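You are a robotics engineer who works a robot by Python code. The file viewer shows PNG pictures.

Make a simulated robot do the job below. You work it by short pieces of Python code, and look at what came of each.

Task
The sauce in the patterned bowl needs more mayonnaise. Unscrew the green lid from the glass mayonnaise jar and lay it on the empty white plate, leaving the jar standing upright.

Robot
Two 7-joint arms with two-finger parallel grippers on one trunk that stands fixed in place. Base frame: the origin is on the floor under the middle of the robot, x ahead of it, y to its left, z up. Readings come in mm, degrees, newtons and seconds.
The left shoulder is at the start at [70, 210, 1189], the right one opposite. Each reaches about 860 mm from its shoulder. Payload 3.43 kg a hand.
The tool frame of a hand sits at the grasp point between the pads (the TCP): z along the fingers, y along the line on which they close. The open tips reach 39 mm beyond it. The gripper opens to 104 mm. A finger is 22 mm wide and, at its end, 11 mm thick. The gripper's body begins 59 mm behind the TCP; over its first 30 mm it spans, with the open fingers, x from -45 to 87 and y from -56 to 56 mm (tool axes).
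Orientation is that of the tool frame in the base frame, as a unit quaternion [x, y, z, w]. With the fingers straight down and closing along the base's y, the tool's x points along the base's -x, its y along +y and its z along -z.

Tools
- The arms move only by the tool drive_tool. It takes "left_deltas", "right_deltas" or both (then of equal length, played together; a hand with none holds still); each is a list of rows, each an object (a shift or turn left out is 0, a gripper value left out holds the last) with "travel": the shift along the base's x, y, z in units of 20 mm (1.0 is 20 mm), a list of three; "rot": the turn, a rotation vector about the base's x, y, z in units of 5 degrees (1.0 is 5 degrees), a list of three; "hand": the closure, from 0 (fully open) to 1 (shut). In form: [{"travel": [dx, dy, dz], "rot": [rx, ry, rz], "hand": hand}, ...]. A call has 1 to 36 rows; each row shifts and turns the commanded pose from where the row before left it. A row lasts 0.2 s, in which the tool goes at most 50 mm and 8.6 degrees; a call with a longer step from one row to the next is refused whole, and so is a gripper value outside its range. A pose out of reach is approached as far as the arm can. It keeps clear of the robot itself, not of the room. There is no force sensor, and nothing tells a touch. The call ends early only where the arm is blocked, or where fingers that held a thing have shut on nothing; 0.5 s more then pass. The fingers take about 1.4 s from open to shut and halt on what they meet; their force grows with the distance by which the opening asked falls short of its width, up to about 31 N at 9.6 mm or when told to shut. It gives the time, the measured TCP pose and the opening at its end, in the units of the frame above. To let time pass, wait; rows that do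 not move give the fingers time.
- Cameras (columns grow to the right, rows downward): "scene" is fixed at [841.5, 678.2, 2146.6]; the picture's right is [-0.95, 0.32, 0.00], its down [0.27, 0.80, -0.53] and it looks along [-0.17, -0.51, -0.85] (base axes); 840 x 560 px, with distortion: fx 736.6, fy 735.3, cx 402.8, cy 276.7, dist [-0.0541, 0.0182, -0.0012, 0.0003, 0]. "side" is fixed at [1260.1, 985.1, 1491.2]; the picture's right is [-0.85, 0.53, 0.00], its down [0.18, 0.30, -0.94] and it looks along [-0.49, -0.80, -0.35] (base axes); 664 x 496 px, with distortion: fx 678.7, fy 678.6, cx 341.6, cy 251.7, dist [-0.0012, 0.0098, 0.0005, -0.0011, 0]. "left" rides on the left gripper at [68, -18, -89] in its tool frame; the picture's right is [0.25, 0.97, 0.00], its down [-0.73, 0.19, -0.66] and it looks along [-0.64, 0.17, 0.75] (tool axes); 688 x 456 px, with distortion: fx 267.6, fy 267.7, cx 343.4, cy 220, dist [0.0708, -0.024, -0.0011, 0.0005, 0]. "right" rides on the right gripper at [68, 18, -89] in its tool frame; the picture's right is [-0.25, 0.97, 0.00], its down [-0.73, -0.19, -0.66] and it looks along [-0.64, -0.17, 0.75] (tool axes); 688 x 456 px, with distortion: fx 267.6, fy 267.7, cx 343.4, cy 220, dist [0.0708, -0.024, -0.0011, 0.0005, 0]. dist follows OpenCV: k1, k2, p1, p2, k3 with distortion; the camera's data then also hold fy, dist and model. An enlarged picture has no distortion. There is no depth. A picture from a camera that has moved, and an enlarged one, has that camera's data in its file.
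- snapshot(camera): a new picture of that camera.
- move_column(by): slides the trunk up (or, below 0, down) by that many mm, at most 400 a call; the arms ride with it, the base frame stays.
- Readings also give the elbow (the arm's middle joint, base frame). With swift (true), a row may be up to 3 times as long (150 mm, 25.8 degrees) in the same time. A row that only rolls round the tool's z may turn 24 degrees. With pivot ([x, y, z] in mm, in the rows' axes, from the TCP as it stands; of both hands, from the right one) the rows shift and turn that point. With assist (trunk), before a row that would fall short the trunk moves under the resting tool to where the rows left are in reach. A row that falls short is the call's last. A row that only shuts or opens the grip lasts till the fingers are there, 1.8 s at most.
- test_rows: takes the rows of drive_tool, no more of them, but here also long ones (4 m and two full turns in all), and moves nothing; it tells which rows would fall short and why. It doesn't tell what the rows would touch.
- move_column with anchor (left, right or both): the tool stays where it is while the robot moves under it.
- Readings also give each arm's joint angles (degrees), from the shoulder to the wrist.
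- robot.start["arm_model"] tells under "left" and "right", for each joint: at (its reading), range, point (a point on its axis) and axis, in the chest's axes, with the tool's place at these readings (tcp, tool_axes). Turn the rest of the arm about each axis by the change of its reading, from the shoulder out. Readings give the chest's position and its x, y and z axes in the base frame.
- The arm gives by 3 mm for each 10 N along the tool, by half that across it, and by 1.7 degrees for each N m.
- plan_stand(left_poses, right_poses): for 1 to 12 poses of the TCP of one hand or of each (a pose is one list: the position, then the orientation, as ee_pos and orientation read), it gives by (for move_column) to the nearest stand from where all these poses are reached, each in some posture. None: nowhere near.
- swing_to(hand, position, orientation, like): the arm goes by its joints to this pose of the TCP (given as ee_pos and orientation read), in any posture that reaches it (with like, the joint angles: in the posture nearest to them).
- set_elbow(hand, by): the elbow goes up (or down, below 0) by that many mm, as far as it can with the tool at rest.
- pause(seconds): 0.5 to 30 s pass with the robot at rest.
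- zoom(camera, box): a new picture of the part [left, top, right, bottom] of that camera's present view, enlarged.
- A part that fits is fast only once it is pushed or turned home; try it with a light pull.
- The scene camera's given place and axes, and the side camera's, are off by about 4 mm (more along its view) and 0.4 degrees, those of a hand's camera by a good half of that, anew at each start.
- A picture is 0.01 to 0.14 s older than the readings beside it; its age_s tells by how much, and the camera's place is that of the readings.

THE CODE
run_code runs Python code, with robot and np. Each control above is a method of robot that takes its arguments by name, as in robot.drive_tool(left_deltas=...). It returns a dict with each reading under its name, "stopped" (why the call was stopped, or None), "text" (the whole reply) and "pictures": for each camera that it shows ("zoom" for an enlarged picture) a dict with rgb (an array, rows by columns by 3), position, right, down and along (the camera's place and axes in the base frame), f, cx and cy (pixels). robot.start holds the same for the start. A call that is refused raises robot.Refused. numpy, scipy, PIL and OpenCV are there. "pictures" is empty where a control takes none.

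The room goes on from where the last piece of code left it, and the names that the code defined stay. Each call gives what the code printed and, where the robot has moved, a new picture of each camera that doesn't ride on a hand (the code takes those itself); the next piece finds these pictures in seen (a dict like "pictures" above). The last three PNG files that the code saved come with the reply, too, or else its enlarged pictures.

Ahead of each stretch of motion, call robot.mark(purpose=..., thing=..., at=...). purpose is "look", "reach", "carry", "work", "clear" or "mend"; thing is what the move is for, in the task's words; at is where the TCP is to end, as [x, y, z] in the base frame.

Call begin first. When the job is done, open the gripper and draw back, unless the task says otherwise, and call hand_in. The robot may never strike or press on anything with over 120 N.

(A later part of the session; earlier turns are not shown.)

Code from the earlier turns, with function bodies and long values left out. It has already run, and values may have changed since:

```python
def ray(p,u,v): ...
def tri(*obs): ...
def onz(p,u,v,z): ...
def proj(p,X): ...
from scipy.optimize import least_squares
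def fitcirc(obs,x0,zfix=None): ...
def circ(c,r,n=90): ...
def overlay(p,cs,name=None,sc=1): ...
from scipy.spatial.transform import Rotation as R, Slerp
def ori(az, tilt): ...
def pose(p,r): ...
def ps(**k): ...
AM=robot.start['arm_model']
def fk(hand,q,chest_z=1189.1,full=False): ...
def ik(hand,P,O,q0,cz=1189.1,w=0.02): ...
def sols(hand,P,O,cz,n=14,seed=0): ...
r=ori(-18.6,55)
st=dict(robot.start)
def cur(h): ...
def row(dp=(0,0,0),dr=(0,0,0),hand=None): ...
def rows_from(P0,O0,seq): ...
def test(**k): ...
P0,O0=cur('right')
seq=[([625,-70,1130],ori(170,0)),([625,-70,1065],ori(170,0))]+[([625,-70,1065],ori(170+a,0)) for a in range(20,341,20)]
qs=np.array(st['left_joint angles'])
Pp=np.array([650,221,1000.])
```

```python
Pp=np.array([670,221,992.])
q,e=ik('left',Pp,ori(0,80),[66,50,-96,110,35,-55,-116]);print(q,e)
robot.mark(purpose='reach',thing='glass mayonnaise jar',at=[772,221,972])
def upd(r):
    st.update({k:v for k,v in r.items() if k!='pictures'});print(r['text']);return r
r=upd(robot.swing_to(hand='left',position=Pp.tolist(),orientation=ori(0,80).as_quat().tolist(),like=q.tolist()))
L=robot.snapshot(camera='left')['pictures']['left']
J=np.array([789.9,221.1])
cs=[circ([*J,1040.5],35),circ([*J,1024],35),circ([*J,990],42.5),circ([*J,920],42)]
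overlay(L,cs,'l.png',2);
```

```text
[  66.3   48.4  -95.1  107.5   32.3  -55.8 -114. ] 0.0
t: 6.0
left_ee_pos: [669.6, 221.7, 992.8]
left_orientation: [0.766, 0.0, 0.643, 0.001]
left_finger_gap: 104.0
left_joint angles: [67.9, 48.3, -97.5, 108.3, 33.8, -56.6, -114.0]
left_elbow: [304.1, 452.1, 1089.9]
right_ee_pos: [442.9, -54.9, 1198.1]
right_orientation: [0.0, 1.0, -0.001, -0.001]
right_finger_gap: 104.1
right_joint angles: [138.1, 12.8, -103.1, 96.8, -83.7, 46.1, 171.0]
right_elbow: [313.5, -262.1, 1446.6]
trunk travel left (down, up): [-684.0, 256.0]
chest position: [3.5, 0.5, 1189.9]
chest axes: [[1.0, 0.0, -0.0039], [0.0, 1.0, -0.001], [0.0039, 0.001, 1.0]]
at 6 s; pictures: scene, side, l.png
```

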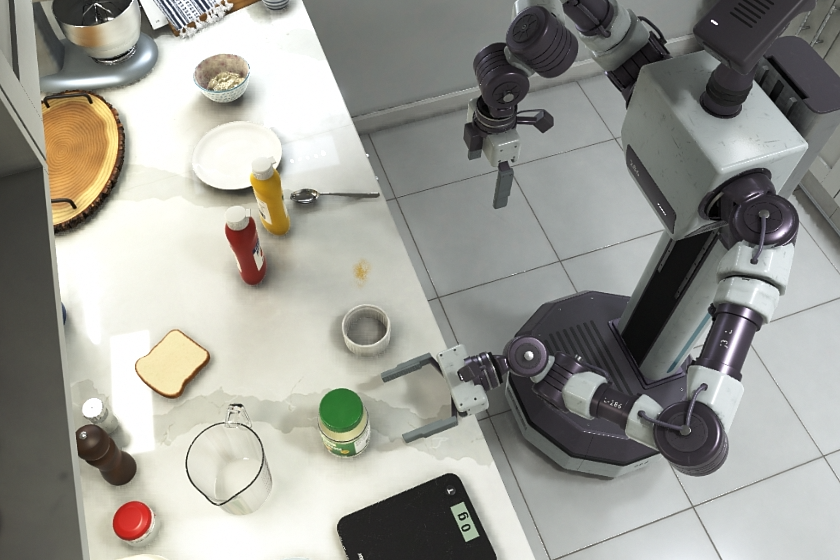

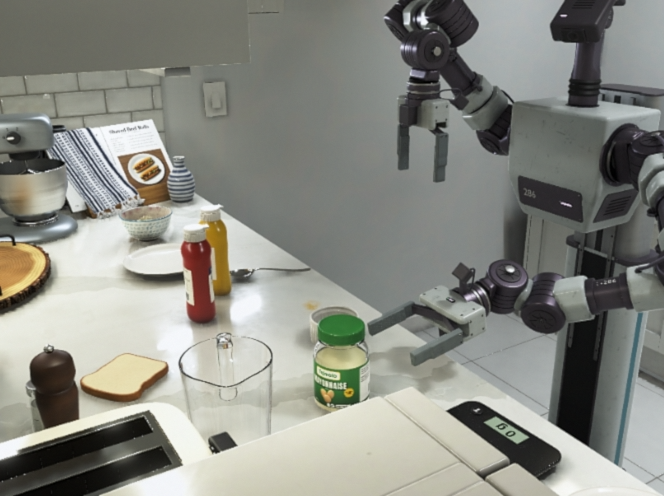

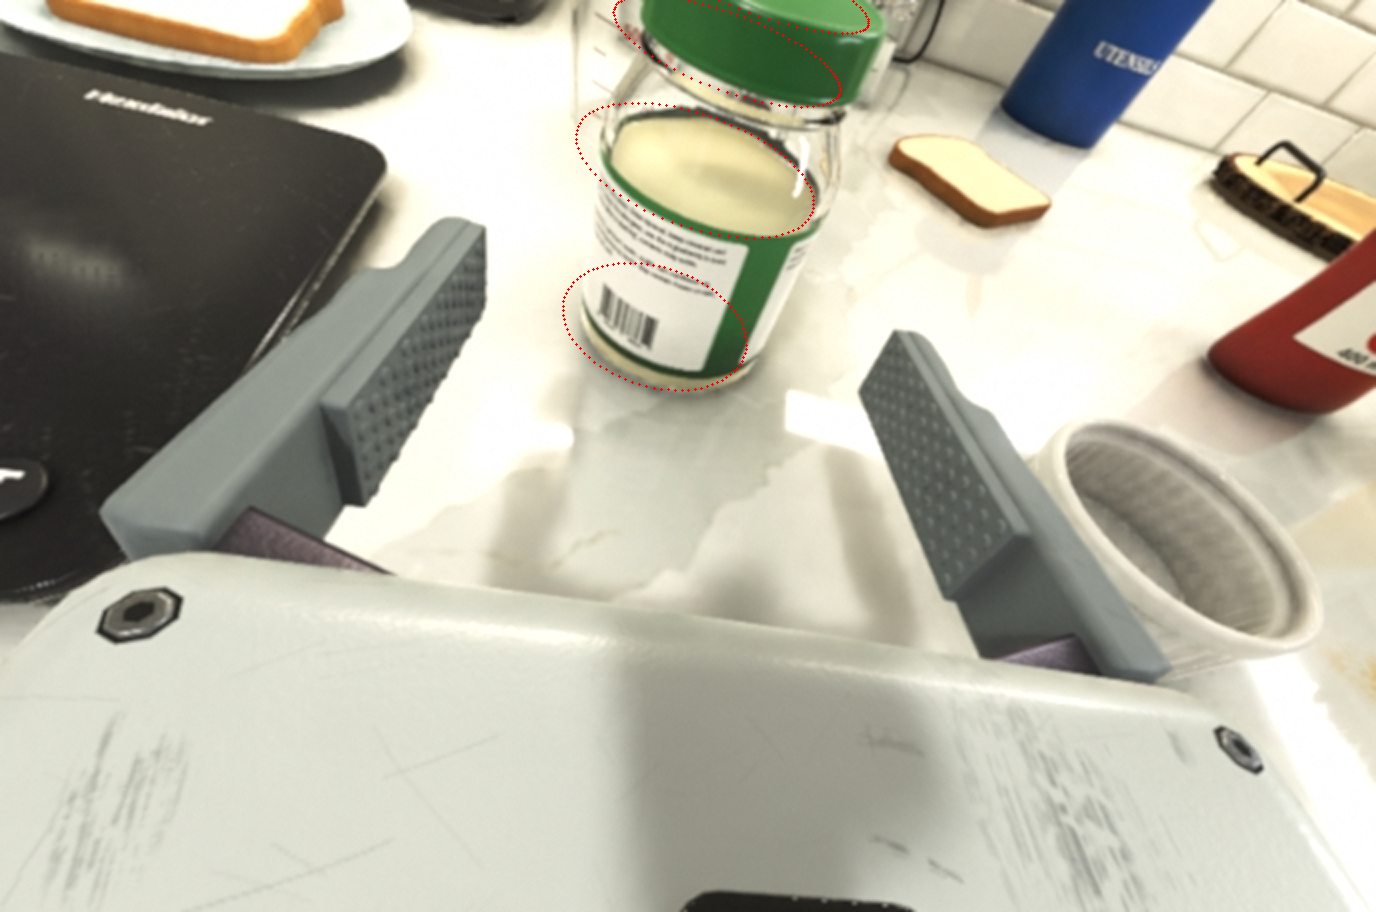

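```python
def fingers(h,tip=39):
    P,O=cur(h);g=st[h+'_finger_gap']/2;out=[]
    for s in (1,-1):
        pts=[[x,s*g,z] for x in (-11,11) for z in np.linspace(-20,tip,20)]+[[x,s*y,tip] for x in np.linspace(-11,11,10) for y in (g,g+11)]
        out.append(P+O.apply(pts))
    return out
a=robot.zoom(camera='scene',box=[300,345,480,465])['pictures']['zoom']
b=robot.zoom(camera='side',box=[300,270,500,420])['pictures']['zoom']
overlay(a,fingers('left'),'a.png',1.5);overlay(b,fingers('left'),'b.png',2)
J2=np.array([791,214.]);cs=[circ([*J2,1040.5],35),circ([*J2,1024],35),circ([*J2,990],42.5),circ([*J2,920],42)]
overlay(L,cs+fingers('left'),'l.png',2);
```

```text
at 6 s; pictures: a.png, b.png, l.png
```

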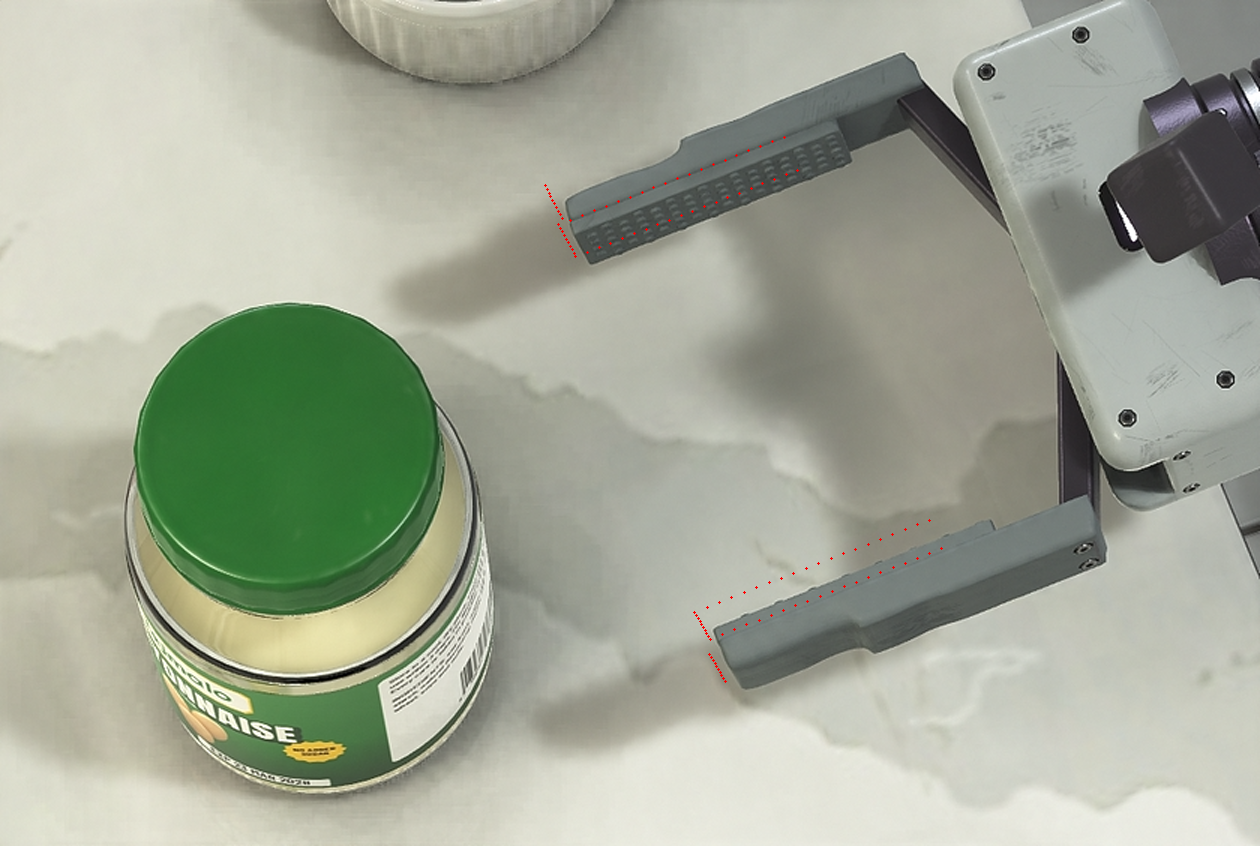

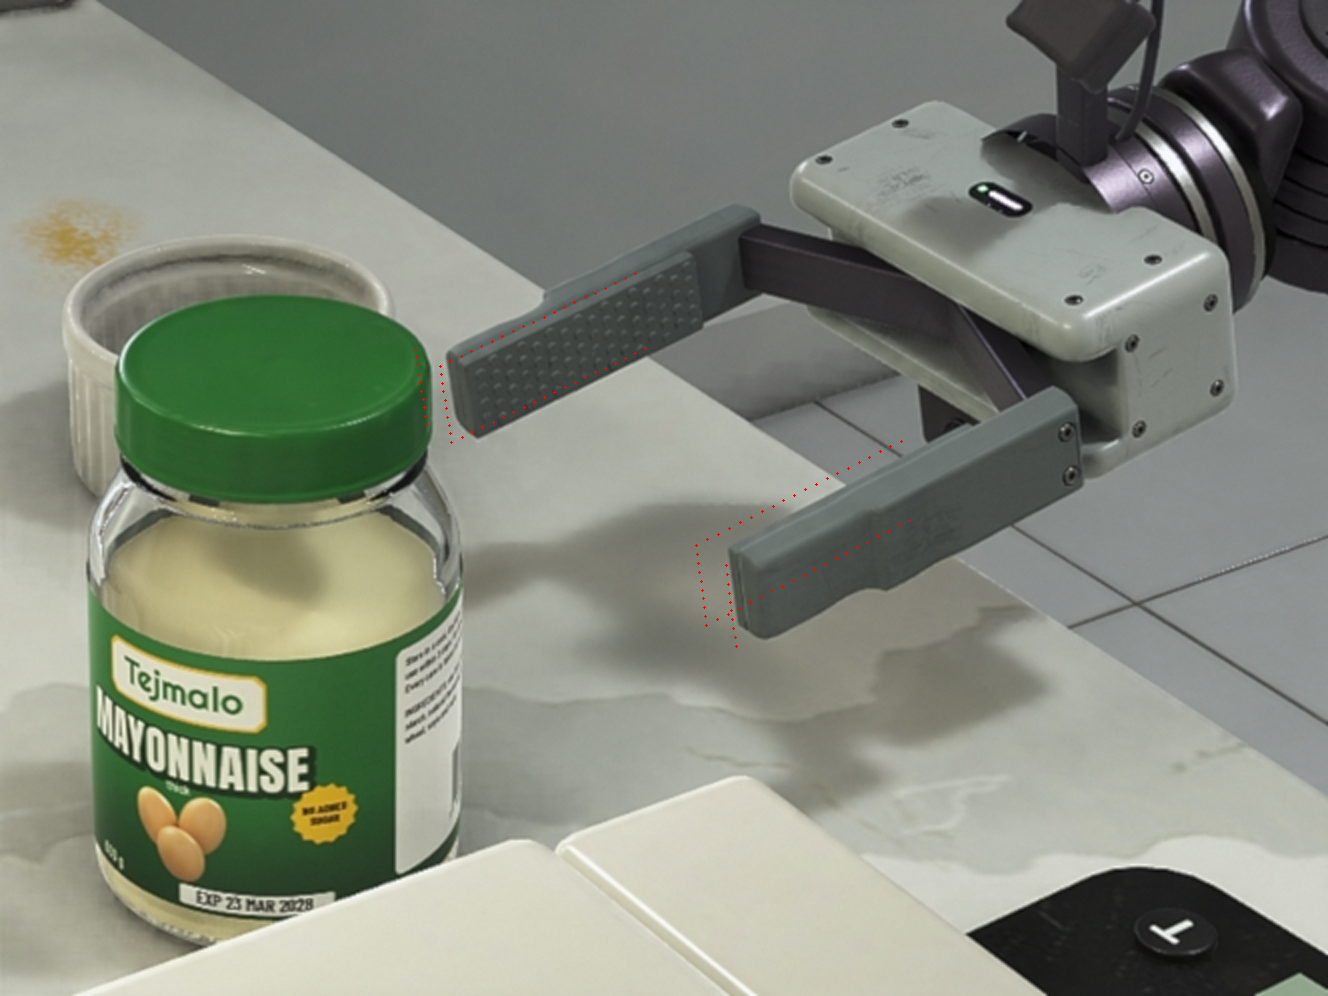

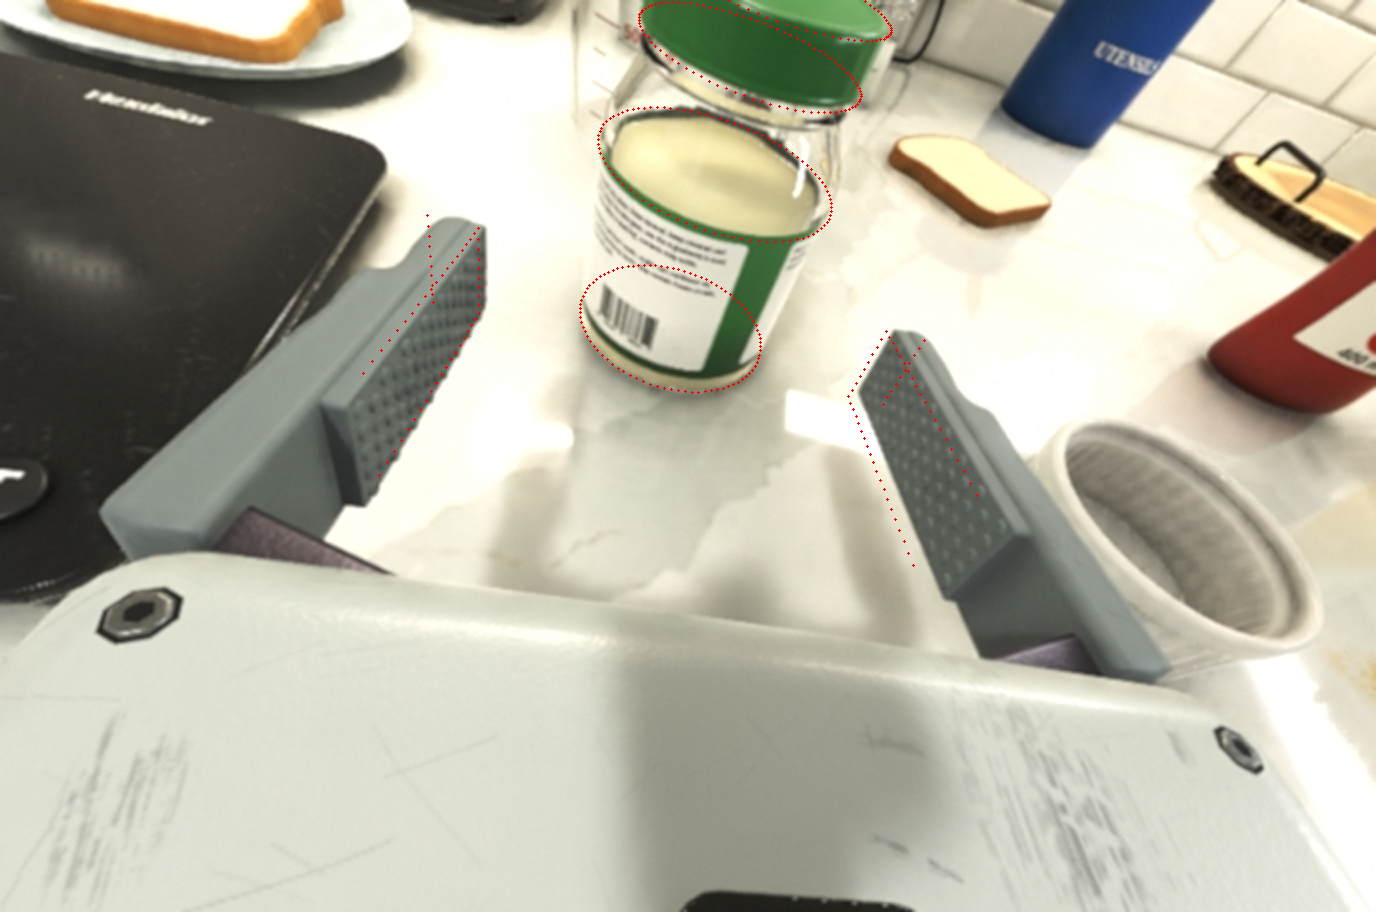

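```python
P,O=cur('left');offs=[]
for loc,ua,ub in [([10.5,52,39],(574,232),(464,362)),([-10.5,52,39],(591,264),(476,437)),([10.5,-52,39],(713,629),(728,548))]:
    X,e=tri((a,ua[0]/1.5,ua[1]/1.5),(b,ub[0]/2,ub[1]/2));T=P+O.apply(loc);print(T.round(1),X,e,(T-X).round(1));offs.append(T-X)
off=np.mean(offs,0);print(off, np.array([789.9,221.1,1041])+off)
```

```text
[709.8 169.7 996.5] [706.6 174.5 999.2] [0.8, 0.8] [ 3.2 -4.8 -2.7]
[706.1 169.6 975.8] [702.8 174.7 977.9] [0.7, 0.7] [ 3.3 -5.1 -2.1]
[709.9 273.7 996.3] [706.8 280.3 998.2] [0.8, 0.8] [ 3.1 -6.6 -1.9]
[ 3.19421852 -5.52186763 -2.25060351] [ 793.09421852  215.57813237 1038.74939649]
at 6 s; pictures: none, as the robot has not moved
```

```python
cmd={'left':(np.array([670,221,992.]),ori(0,80)),'right':cur('right')}
def ease(n):
    t=np.linspace(0,1,n+1)[1:];return t*t*(3-2*t)
def drive(left=None,right=None,dry=False,**k):
    a={}
    for h,s in (('left',left),('right',right)):
        if s is not None: a[h+'_deltas']=rows_from(*cmd[h],s)
    if dry: return test(**a)
    r=upd(robot.drive_tool(**a,**k))
    for h,s in (('left',left),('right',right)):
        if s is not None:
            cmd[h]=(np.array(s[-1][0],float),s[-1][1]) if not r['stopped'] else cur(h)
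    return r
def line(P0,O0,P1,O1,n,h0=None,h1=None):
    sl=Slerp([0,1],R.concatenate([O0,O1]));P1=np.array(P1,float)
    return [(P0+(P1-P0)*s,sl(min(1,s)),None if h1 is None else h0+(h1-h0)*s) for s in ease(n)]
G0=np.array([773,215.2,972.])
seq=line(*cmd['left'],G0,ori(0,80),7)
for i,s in enumerate(seq): s[0][1]=221+(215.2-221)*min(1,(i+1)/3)
seq.append((G0,ori(0,80),1.0))
r=drive(left=seq)
a=robot.zoom(camera='scene',box=[280,360,460,480])['pictures']['zoom']
b=robot.zoom(camera='side',box=[270,290,470,440])['pictures']['zoom']
def fix(p):
    p=dict(p);p['position']=np.array(p['position'])+off;return p
a=fix(a);b=fix(b)
J2=np.array([792.5,215.2]);cs=[circ([*J2,1039],35),circ([*J2,1023],35)]
overlay(a,fingers('left')+cs,'a.png',1.5);overlay(b,fingers('left')+cs,'b.png',2)
L=robot.snapshot(camera='left')['pictures']['left'];overlay(L,cs+fingers('left'),'l.png',1.5);
```

```text
t: 9.2
left_ee_pos: [773.8, 214.6, 971.9]
left_orientation: [0.766, 0.001, 0.642, 0.002]
left_finger_gap: 83.7
left_joint angles: [68.5, 37.1, -90.9, 81.5, 16.9, -43.2, -100.8]
left_elbow: [349.9, 400.0, 1077.7]
right_ee_pos: [442.9, -55.2, 1198.1]
right_orientation: [0.0, 1.0, -0.001, -0.001]
right_finger_gap: 104.1
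right_joint angles: [138.1, 12.9, -103.0, 96.9, -83.7, 46.1, 171.1]
right_elbow: [312.0, -258.7, 1446.0]
left joints allow a turn about the tool's z of: [120.0, -290.0]
trunk travel left (down, up): [-684.0, 256.0]
chest position: [3.9, 0.2, 1189.9]
chest axes: [[1.0, -0.0001, -0.0042], [0.0001, 1.0, -0.0007], [0.0042, 0.0007, 1.0]]
at 9 s; pictures: scene, side, a.png, b.png, l.png
```

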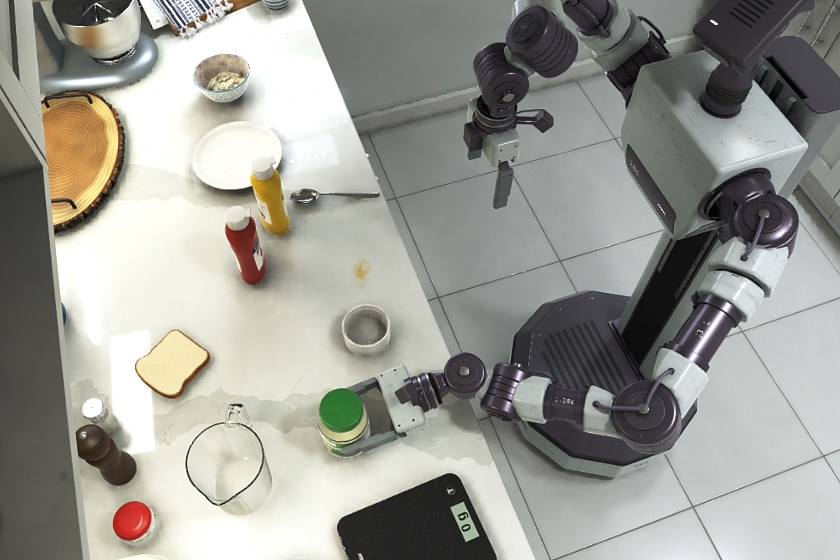

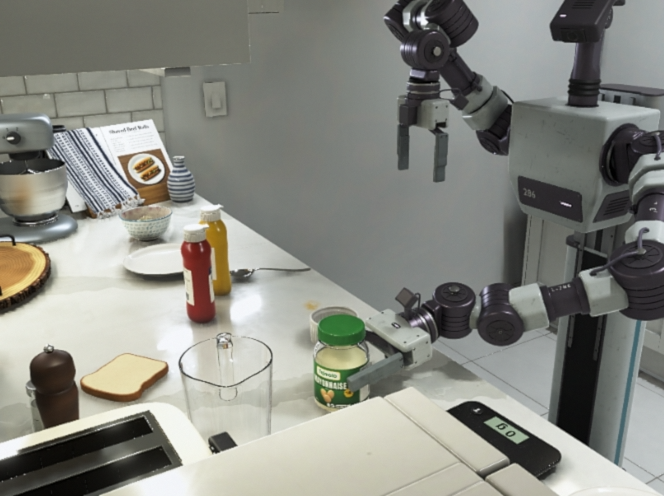

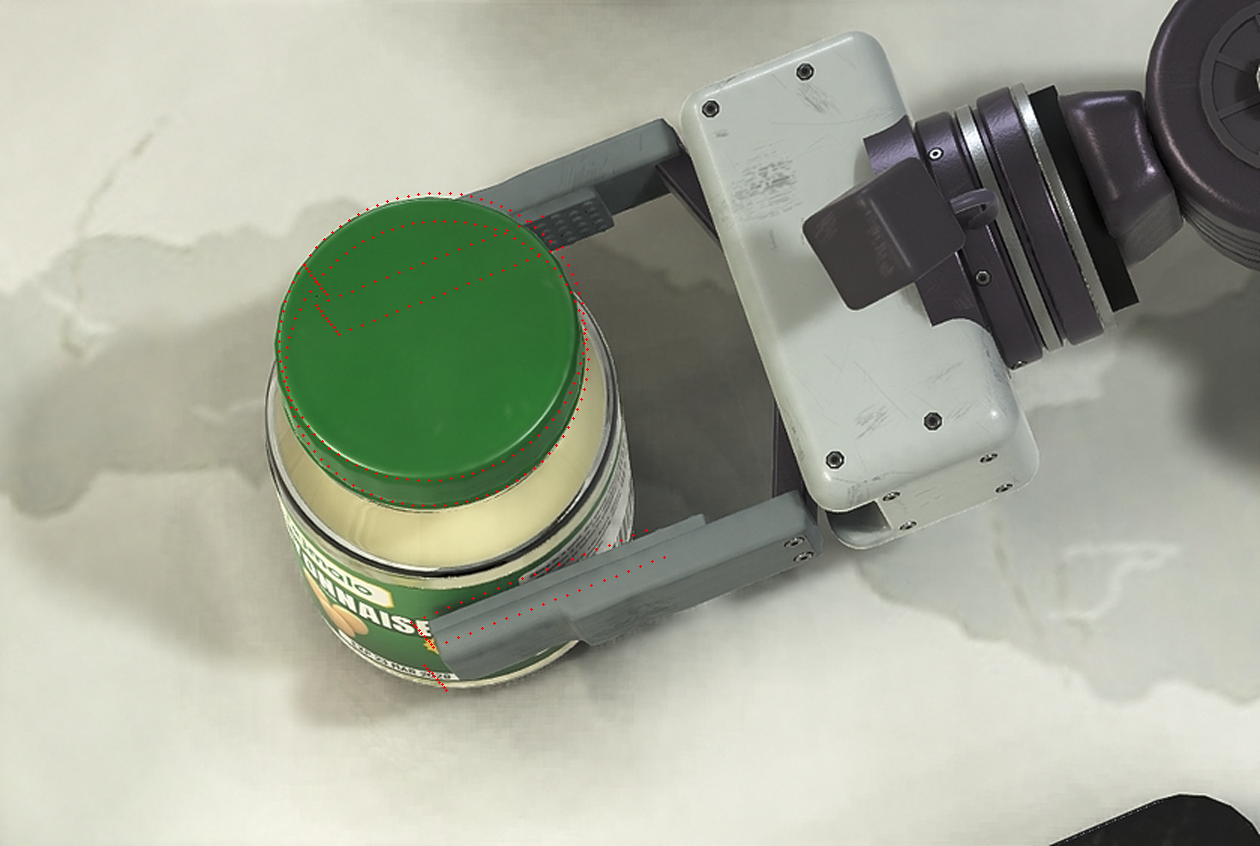

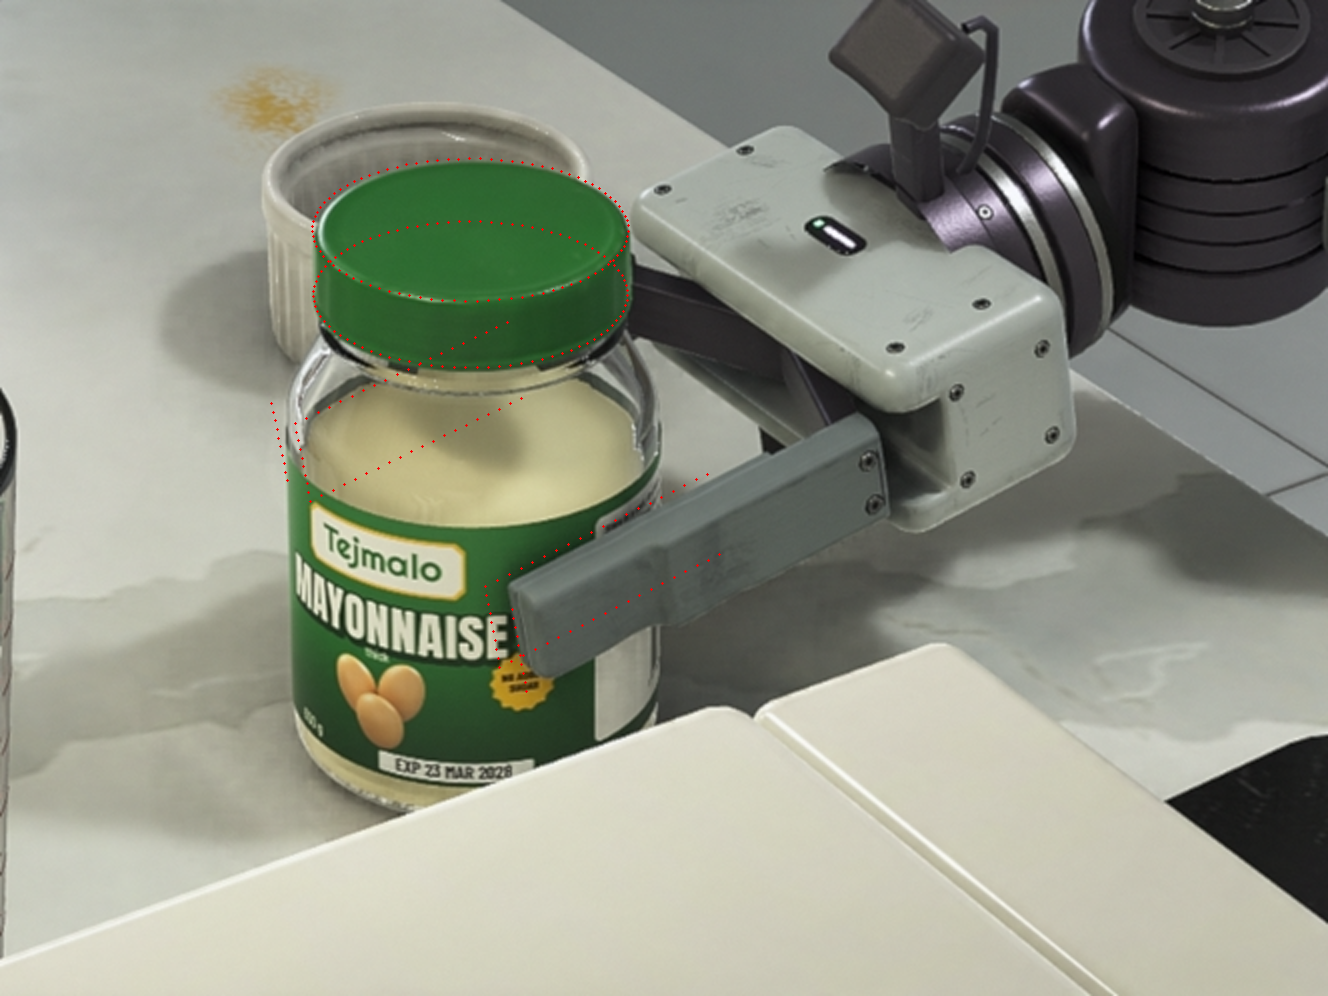

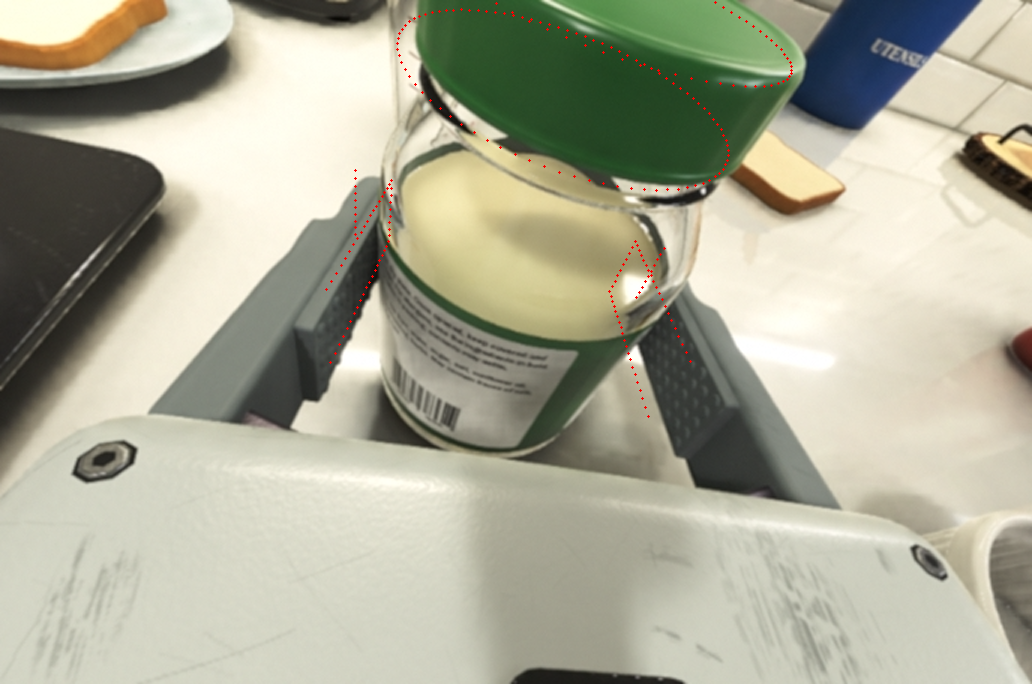

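```python
P,O=cur('left');X,e=tri((a,430/1.5,622/1.5),(b,509/2,582/2));print('tip in tool',O.inv().apply(X-P),e)
from scipy.interpolate import make_interp_spline, BSpline
W=np.array([625,-70.]);azW=-38
GW=np.r_[W-19.5*np.array([np.cos(np.radians(azW)),np.sin(np.radians(azW))]),972]
def sm(t): t=np.clip(t,0,1);return t*t*(3-2*t)
def carry(A,azA,B,azB,n=26,H=78):
    out=[]
    for t in np.linspace(0,1,n+1)[1:]:
        s=sm((t-0.12)/0.70);up=sm(t/0.3)*(1-sm((t-0.66)/0.34))
        P=A+(B-A)*s;P[2]+=H*up
        out.append((P,ori(azA+(azB-azA)*s,80)))
    return out
cl=carry(G0,0,GW,azW)
for P,O in cl:
    c=P+O.apply([0,0,20]);print(P.round(),'gap to ramekin',round(np.hypot(c[0]-700,c[1]-42)-86),'bottom over rim',round(P[2]-972+911-956))
PR,OR=cmd['right']
HOV=np.array([*W,1125.])
cr=[(PR,OR)]*16+line(PR,OR,HOV,ori(165,0),10)
print(drive(left=cl,right=cr,dry=True))
ext=[([*W,1058],ori(165,0))]+[([*W,1058],ori(165+x,0)) for x in (80,160,240,300,320,340,360)]
print(drive(left=cl+[cl[-1]]*len(ext),right=cr+ext,dry=True))
```

```text
tip in tool [ 10.7875331  -44.01764016  34.49994905] [0.5, 0.5]
[773. 215. 976.] gap to ramekin 110 bottom over rim -41
[773. 215. 985.] gap to ramekin 110 bottom over rim -32
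[773. 215. 998.] gap to ramekin 110 bottom over rim -19
[ 772.  213. 1012.] gap to ramekin 108 bottom over rim -5
[ 768.  207. 1027.] gap to ramekin 101 bottom over rim 10
[ 762.  197. 1039.] gap to ramekin 88 bottom over rim 22
[ 754.  183. 1048.] gap to ramekin 72 bottom over rim 31
[ 744.  167. 1050.] gap to ramekin 52 bottom over rim 33
[ 733.  148. 1050.] gap to ramekin 29 bottom over rim 33
[ 721.  128. 1050.] gap to ramekin 5 bottom over rim 33
[ 708.  106. 1050.] gap to ramekin -21 bottom over rim 33
[ 694.   84. 1050.] gap to ramekin -48 bottom over rim 33
[ 681.   61. 1050.] gap to ramekin -74 bottom over rim 33
[ 668.   39. 1050.] gap to ramekin -68 bottom over rim 33
[ 655.   18. 1050.] gap to ramekin -43 bottom over rim 33
[ 643.   -2. 1050.] gap to ramekin -19 bottom over rim 33
[ 633.  -19. 1050.] gap to ramekin 2 bottom over rim 33
[ 624.  -34. 1048.] gap to ramekin 20 bottom over rim 31
[ 617.  -46. 1041.] gap to ramekin 34 bottom over rim 24
[ 612.  -54. 1031.] gap to ramekin 44 bottom over rim 14
[ 610.  -58. 1019.] gap to ramekin 49 bottom over rim 2
[ 610.  -58. 1005.] gap to ramekin 49 bottom over rim -12
[610. -58. 993.] gap to ramekin 49 bottom over rim -24
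[610. -58. 982.] gap to ramekin 49 bottom over rim -35
[610. -58. 975.] gap to ramekin 49 bottom over rim -42
[610. -58. 972.] gap to ramekin 49 bottom over rim -45
every row is in reach
right hand would fall short: row 34 (row 34: joint 3, 7 at its end (1 is at the shoulder); short by 1.0 mm and 10.0 degrees; another posture of the arm reaches the last pose; with assist the robot looks for a place from which the rows are in reach)
at 9 s; pictures: scene, side
```

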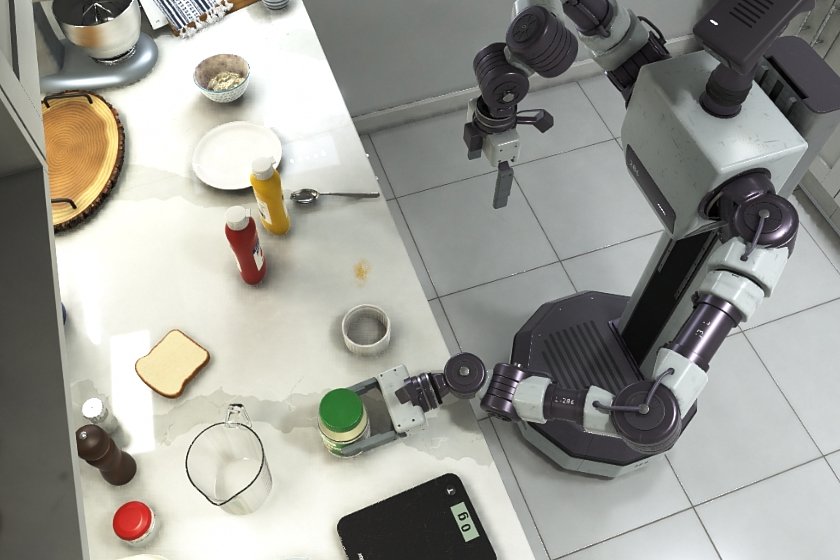

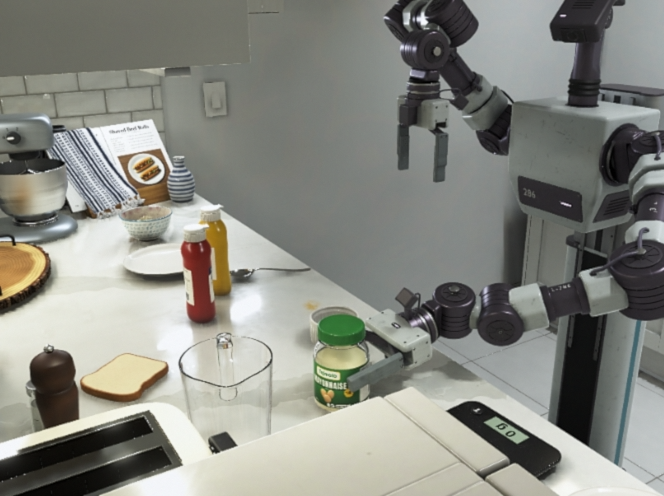

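```python
robot.mark(purpose='carry',thing='glass mayonnaise jar',at=GW.round(1).tolist())
r=drive(left=cl)
if not r['stopped'] and abs(st['left_finger_gap']-83.7)<2:
    robot.mark(purpose='reach',thing='green lid',at=[625,-70,1058])
    HOV=np.array([*W,1110.])
    PR,OR=cmd['right']
    cr=line(PR,OR,HOV,ori(165,0),10,0,0.12)
    for i,s in enumerate(cr): s[0][2]=PR[2]+(HOV[2]-PR[2])*sm(((i+1)/10-0.2)/0.8)
    r=drive(right=cr)
a=fix(robot.zoom(camera='scene',box=[300,170,480,290])['pictures']['zoom'])
b=fix(robot.zoom(camera='side',box=[260,200,460,350])['pictures']['zoom'])
cs=[circ([*W,1039],35),circ([*W,1023],35)]
overlay(a,cs,'a.png',1.3);overlay(b,cs+fingers('right',36),'b.png',2)
Rr=robot.snapshot(camera='right')['pictures']['right'];overlay(Rr,cs+fingers('right',36),'l.png',2);
```

```text
t: 14.6
left_ee_pos: [609.9, -58.4, 971.2]
left_orientation: [0.726, -0.247, 0.608, 0.207]
left_finger_gap: 83.7
left_joint angles: [65.5, 27.2, -95.3, 105.6, 18.9, -39.7, -115.0]
left_elbow: [369.2, 343.4, 1048.8]
right_ee_pos: [442.8, -55.3, 1197.6]
right_orientation: [0.0, 1.0, -0.001, -0.001]
right_finger_gap: 104.1
right_joint angles: [138.3, 12.8, -103.0, 96.8, -83.8, 46.2, 171.0]
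right_elbow: [310.3, -259.0, 1446.2]
left joints allow a turn about the tool's z of: [80.0, -320.0]
trunk travel left (down, up): [-684.0, 256.0]
chest position: [5.3, -0.3, 1188.2]
chest axes: [[1.0, 0.0, -0.0049], [0.0, 1.0, -0.0002], [0.0049, 0.0002, 1.0]]
t: 17.6
left_ee_pos: [610.0, -58.2, 970.9]
left_orientation: [0.726, -0.247, 0.607, 0.208]
left_finger_gap: 83.7
left_joint angles: [65.3, 27.1, -95.4, 105.5, 19.1, -39.6, -115.2]
left_elbow: [369.2, 343.4, 1048.8]
right_ee_pos: [625.0, -68.8, 1111.3]
right_orientation: [0.128, 0.992, 0.002, 0.002]
right_finger_gap: 93.0
right_joint angles: [123.5, -6.4, -138.4, 50.1, -71.8, 57.6, 156.1]
right_elbow: [374.3, -149.1, 1363.6]
right joints allow a turn about the tool's z of: [30.0, -340.0]
trunk travel left (down, up): [-684.0, 256.0]
chest position: [5.8, 1.3, 1189.1]
chest axes: [[1.0, 0.0, -0.0052], [0.0, 1.0, -0.0005], [0.0052, 0.0005, 1.0]]
at 18 s; pictures: scene, side, a.png, b.png, l.png
```

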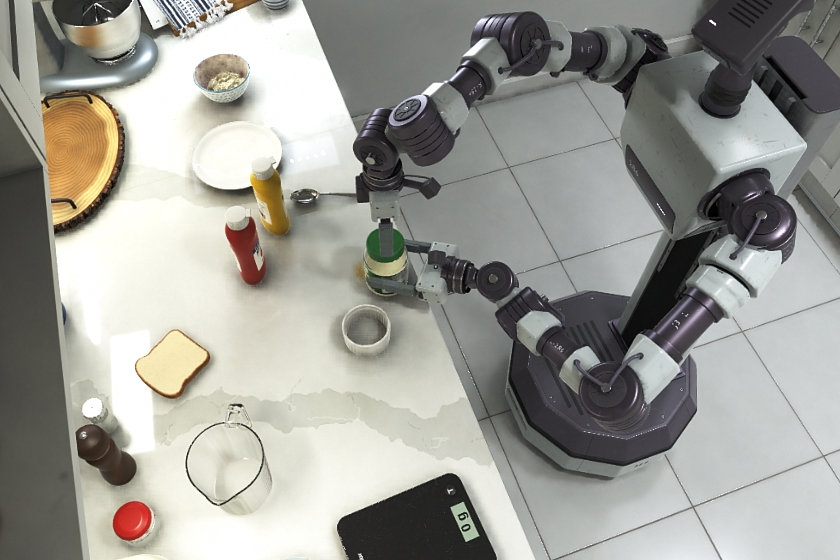

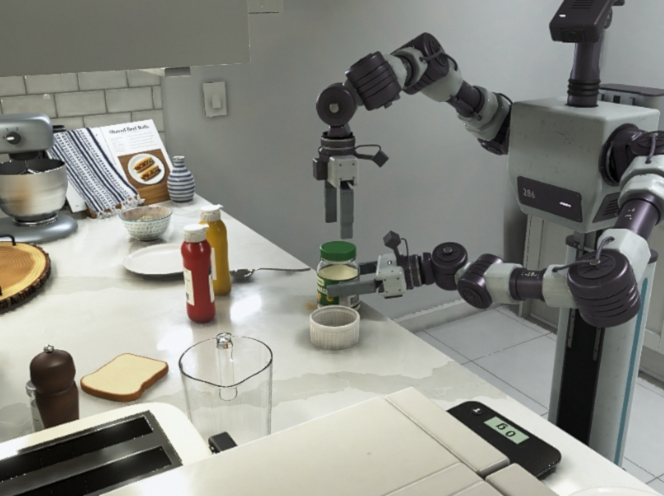

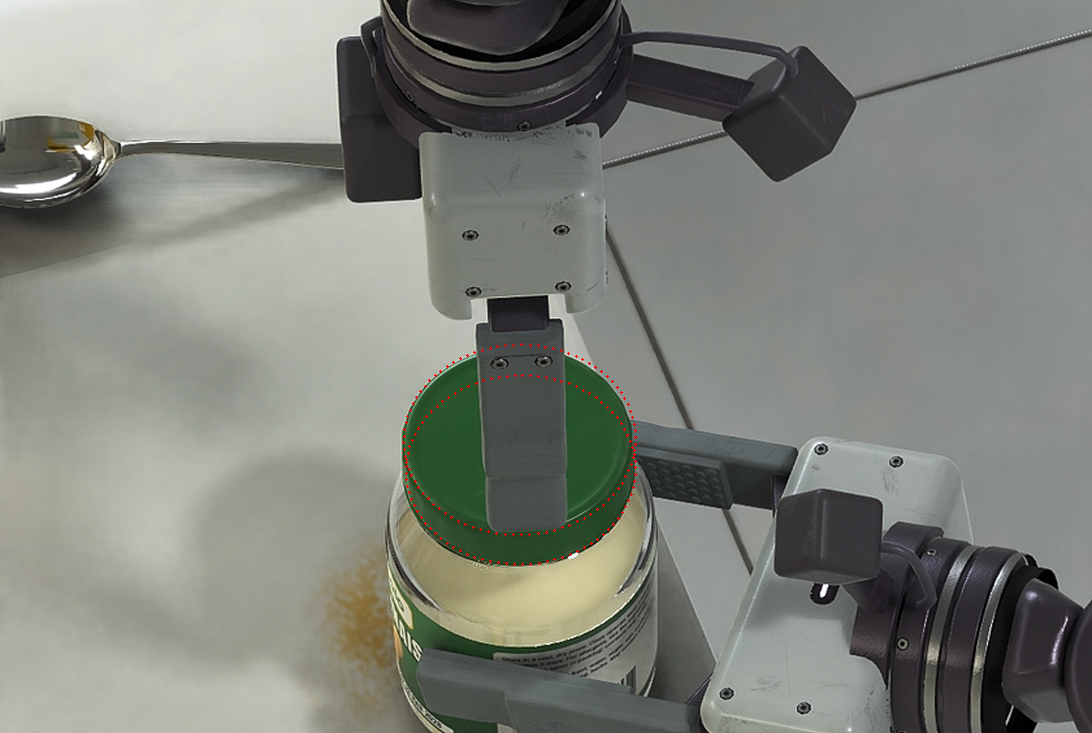

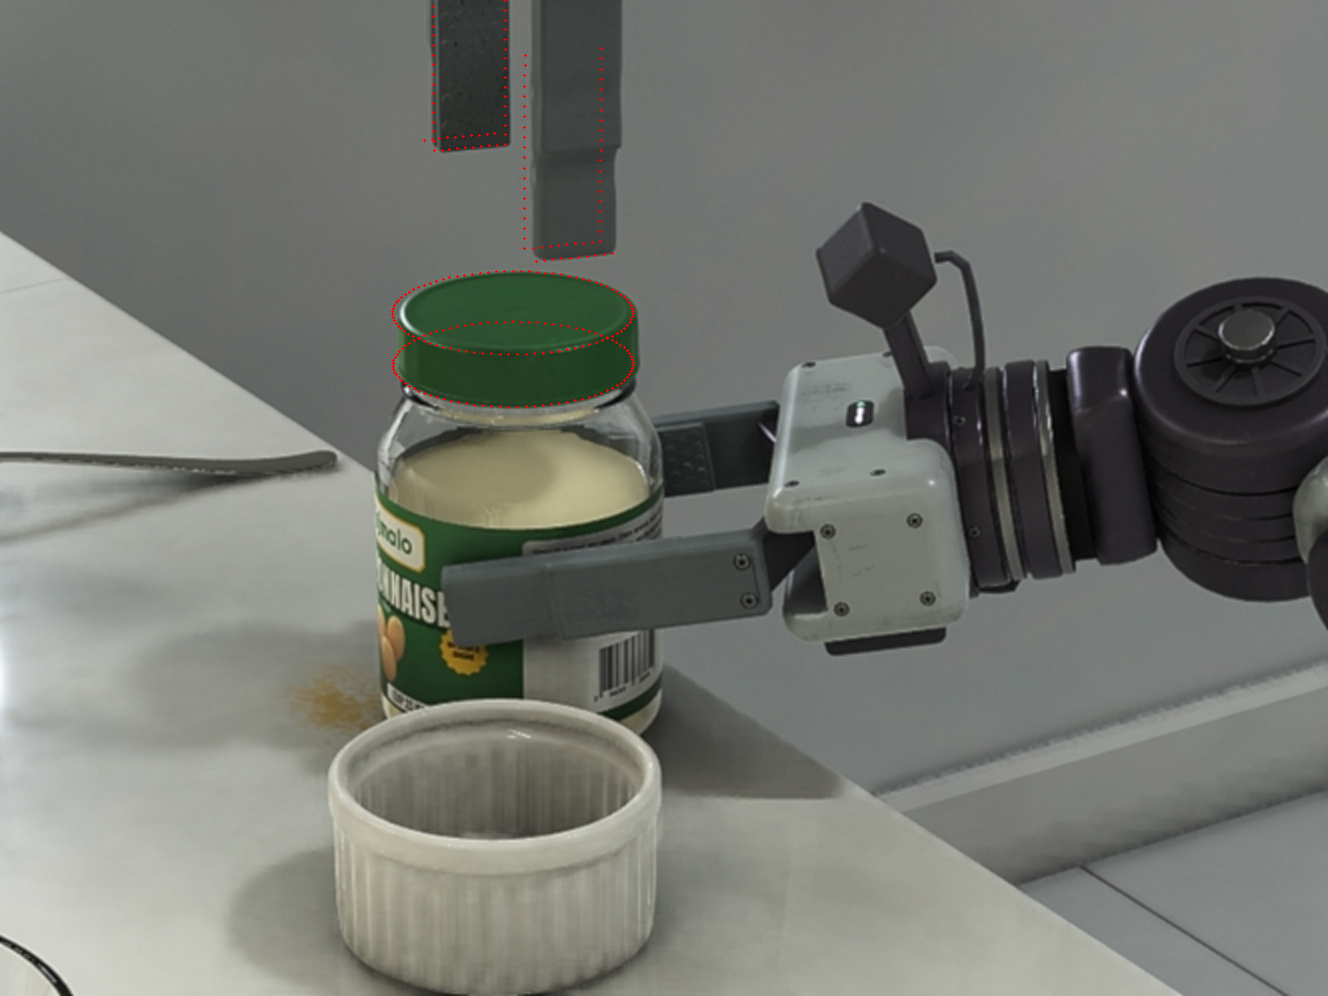

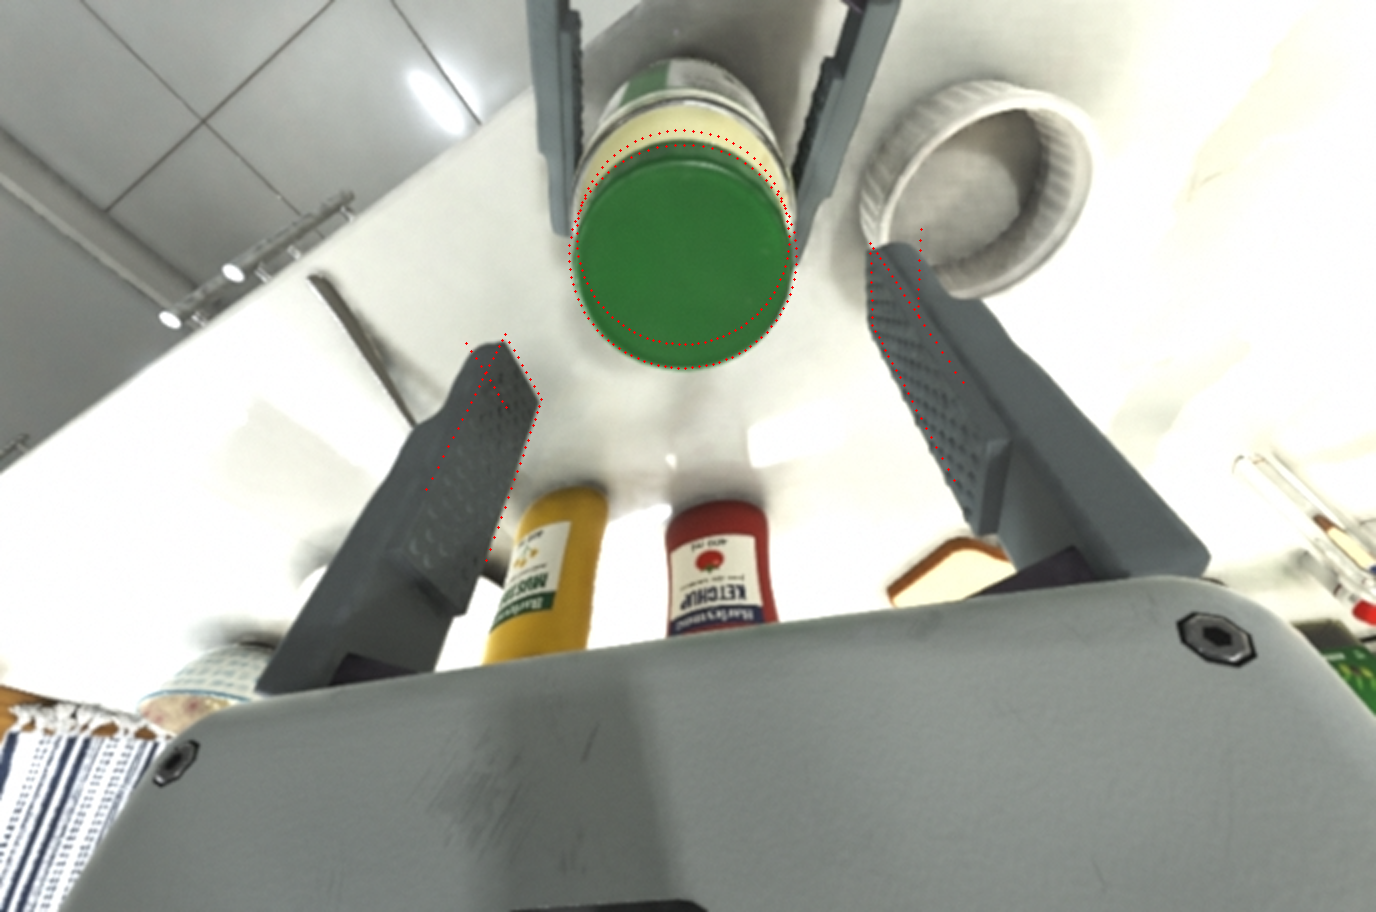

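```python
C=np.array([626,-71.5,1055.])
robot.mark(purpose='reach',thing='green lid',at=C.tolist())
seq=line(*cmd['right'],C,ori(155,0),5)+[(C,ori(155,0),1.0)]
print(drive(right=seq+[(C,ori(155+x,0)) for x in (80,160,240,320,340)],dry=True))
r=drive(right=seq)
def look(tag,tip=32):
    b=fix(robot.zoom(camera='side',box=[283,222,393,305])['pictures']['zoom'])
    Rr=robot.snapshot(camera='right')['pictures']['right'];L=robot.snapshot(camera='left')['pictures']['left']
    overlay(b,[],'b.png',1.5);overlay(Rr,[],'r.png',1.5);overlay(L,[],'l.png',1.5)
    H[tag]=(b,Rr,L,dict(st))
H={};look('grip')
```

```text
every row is in reach
t: 19.9
left_ee_pos: [610.5, -60.2, 970.9]
left_orientation: [0.725, -0.248, 0.608, 0.207]
left_finger_gap: 83.7
left_joint angles: [65.5, 27.1, -95.4, 105.6, 18.8, -39.6, -115.1]
left_elbow: [369.2, 343.4, 1048.8]
right_ee_pos: [623.9, -71.2, 1055.9]
right_orientation: [0.217, 0.976, 0.001, -0.001]
right_finger_gap: 70.8
right_joint angles: [117.9, -2.5, -130.8, 54.7, -71.7, 46.2, 169.6]
right_elbow: [389.5, -168.2, 1339.6]
right joints allow a turn about the tool's z of: [10.0, -360.0]
trunk travel left (down, up): [-684.0, 256.0]
chest position: [6.7, 0.9, 1186.8]
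chest axes: [[1.0, 0.0, -0.0054], [0.0, 1.0, -0.0004], [0.0054, 0.0004, 1.0]]
at 20 s; pictures: scene, side, b.png, r.png, l.png
```

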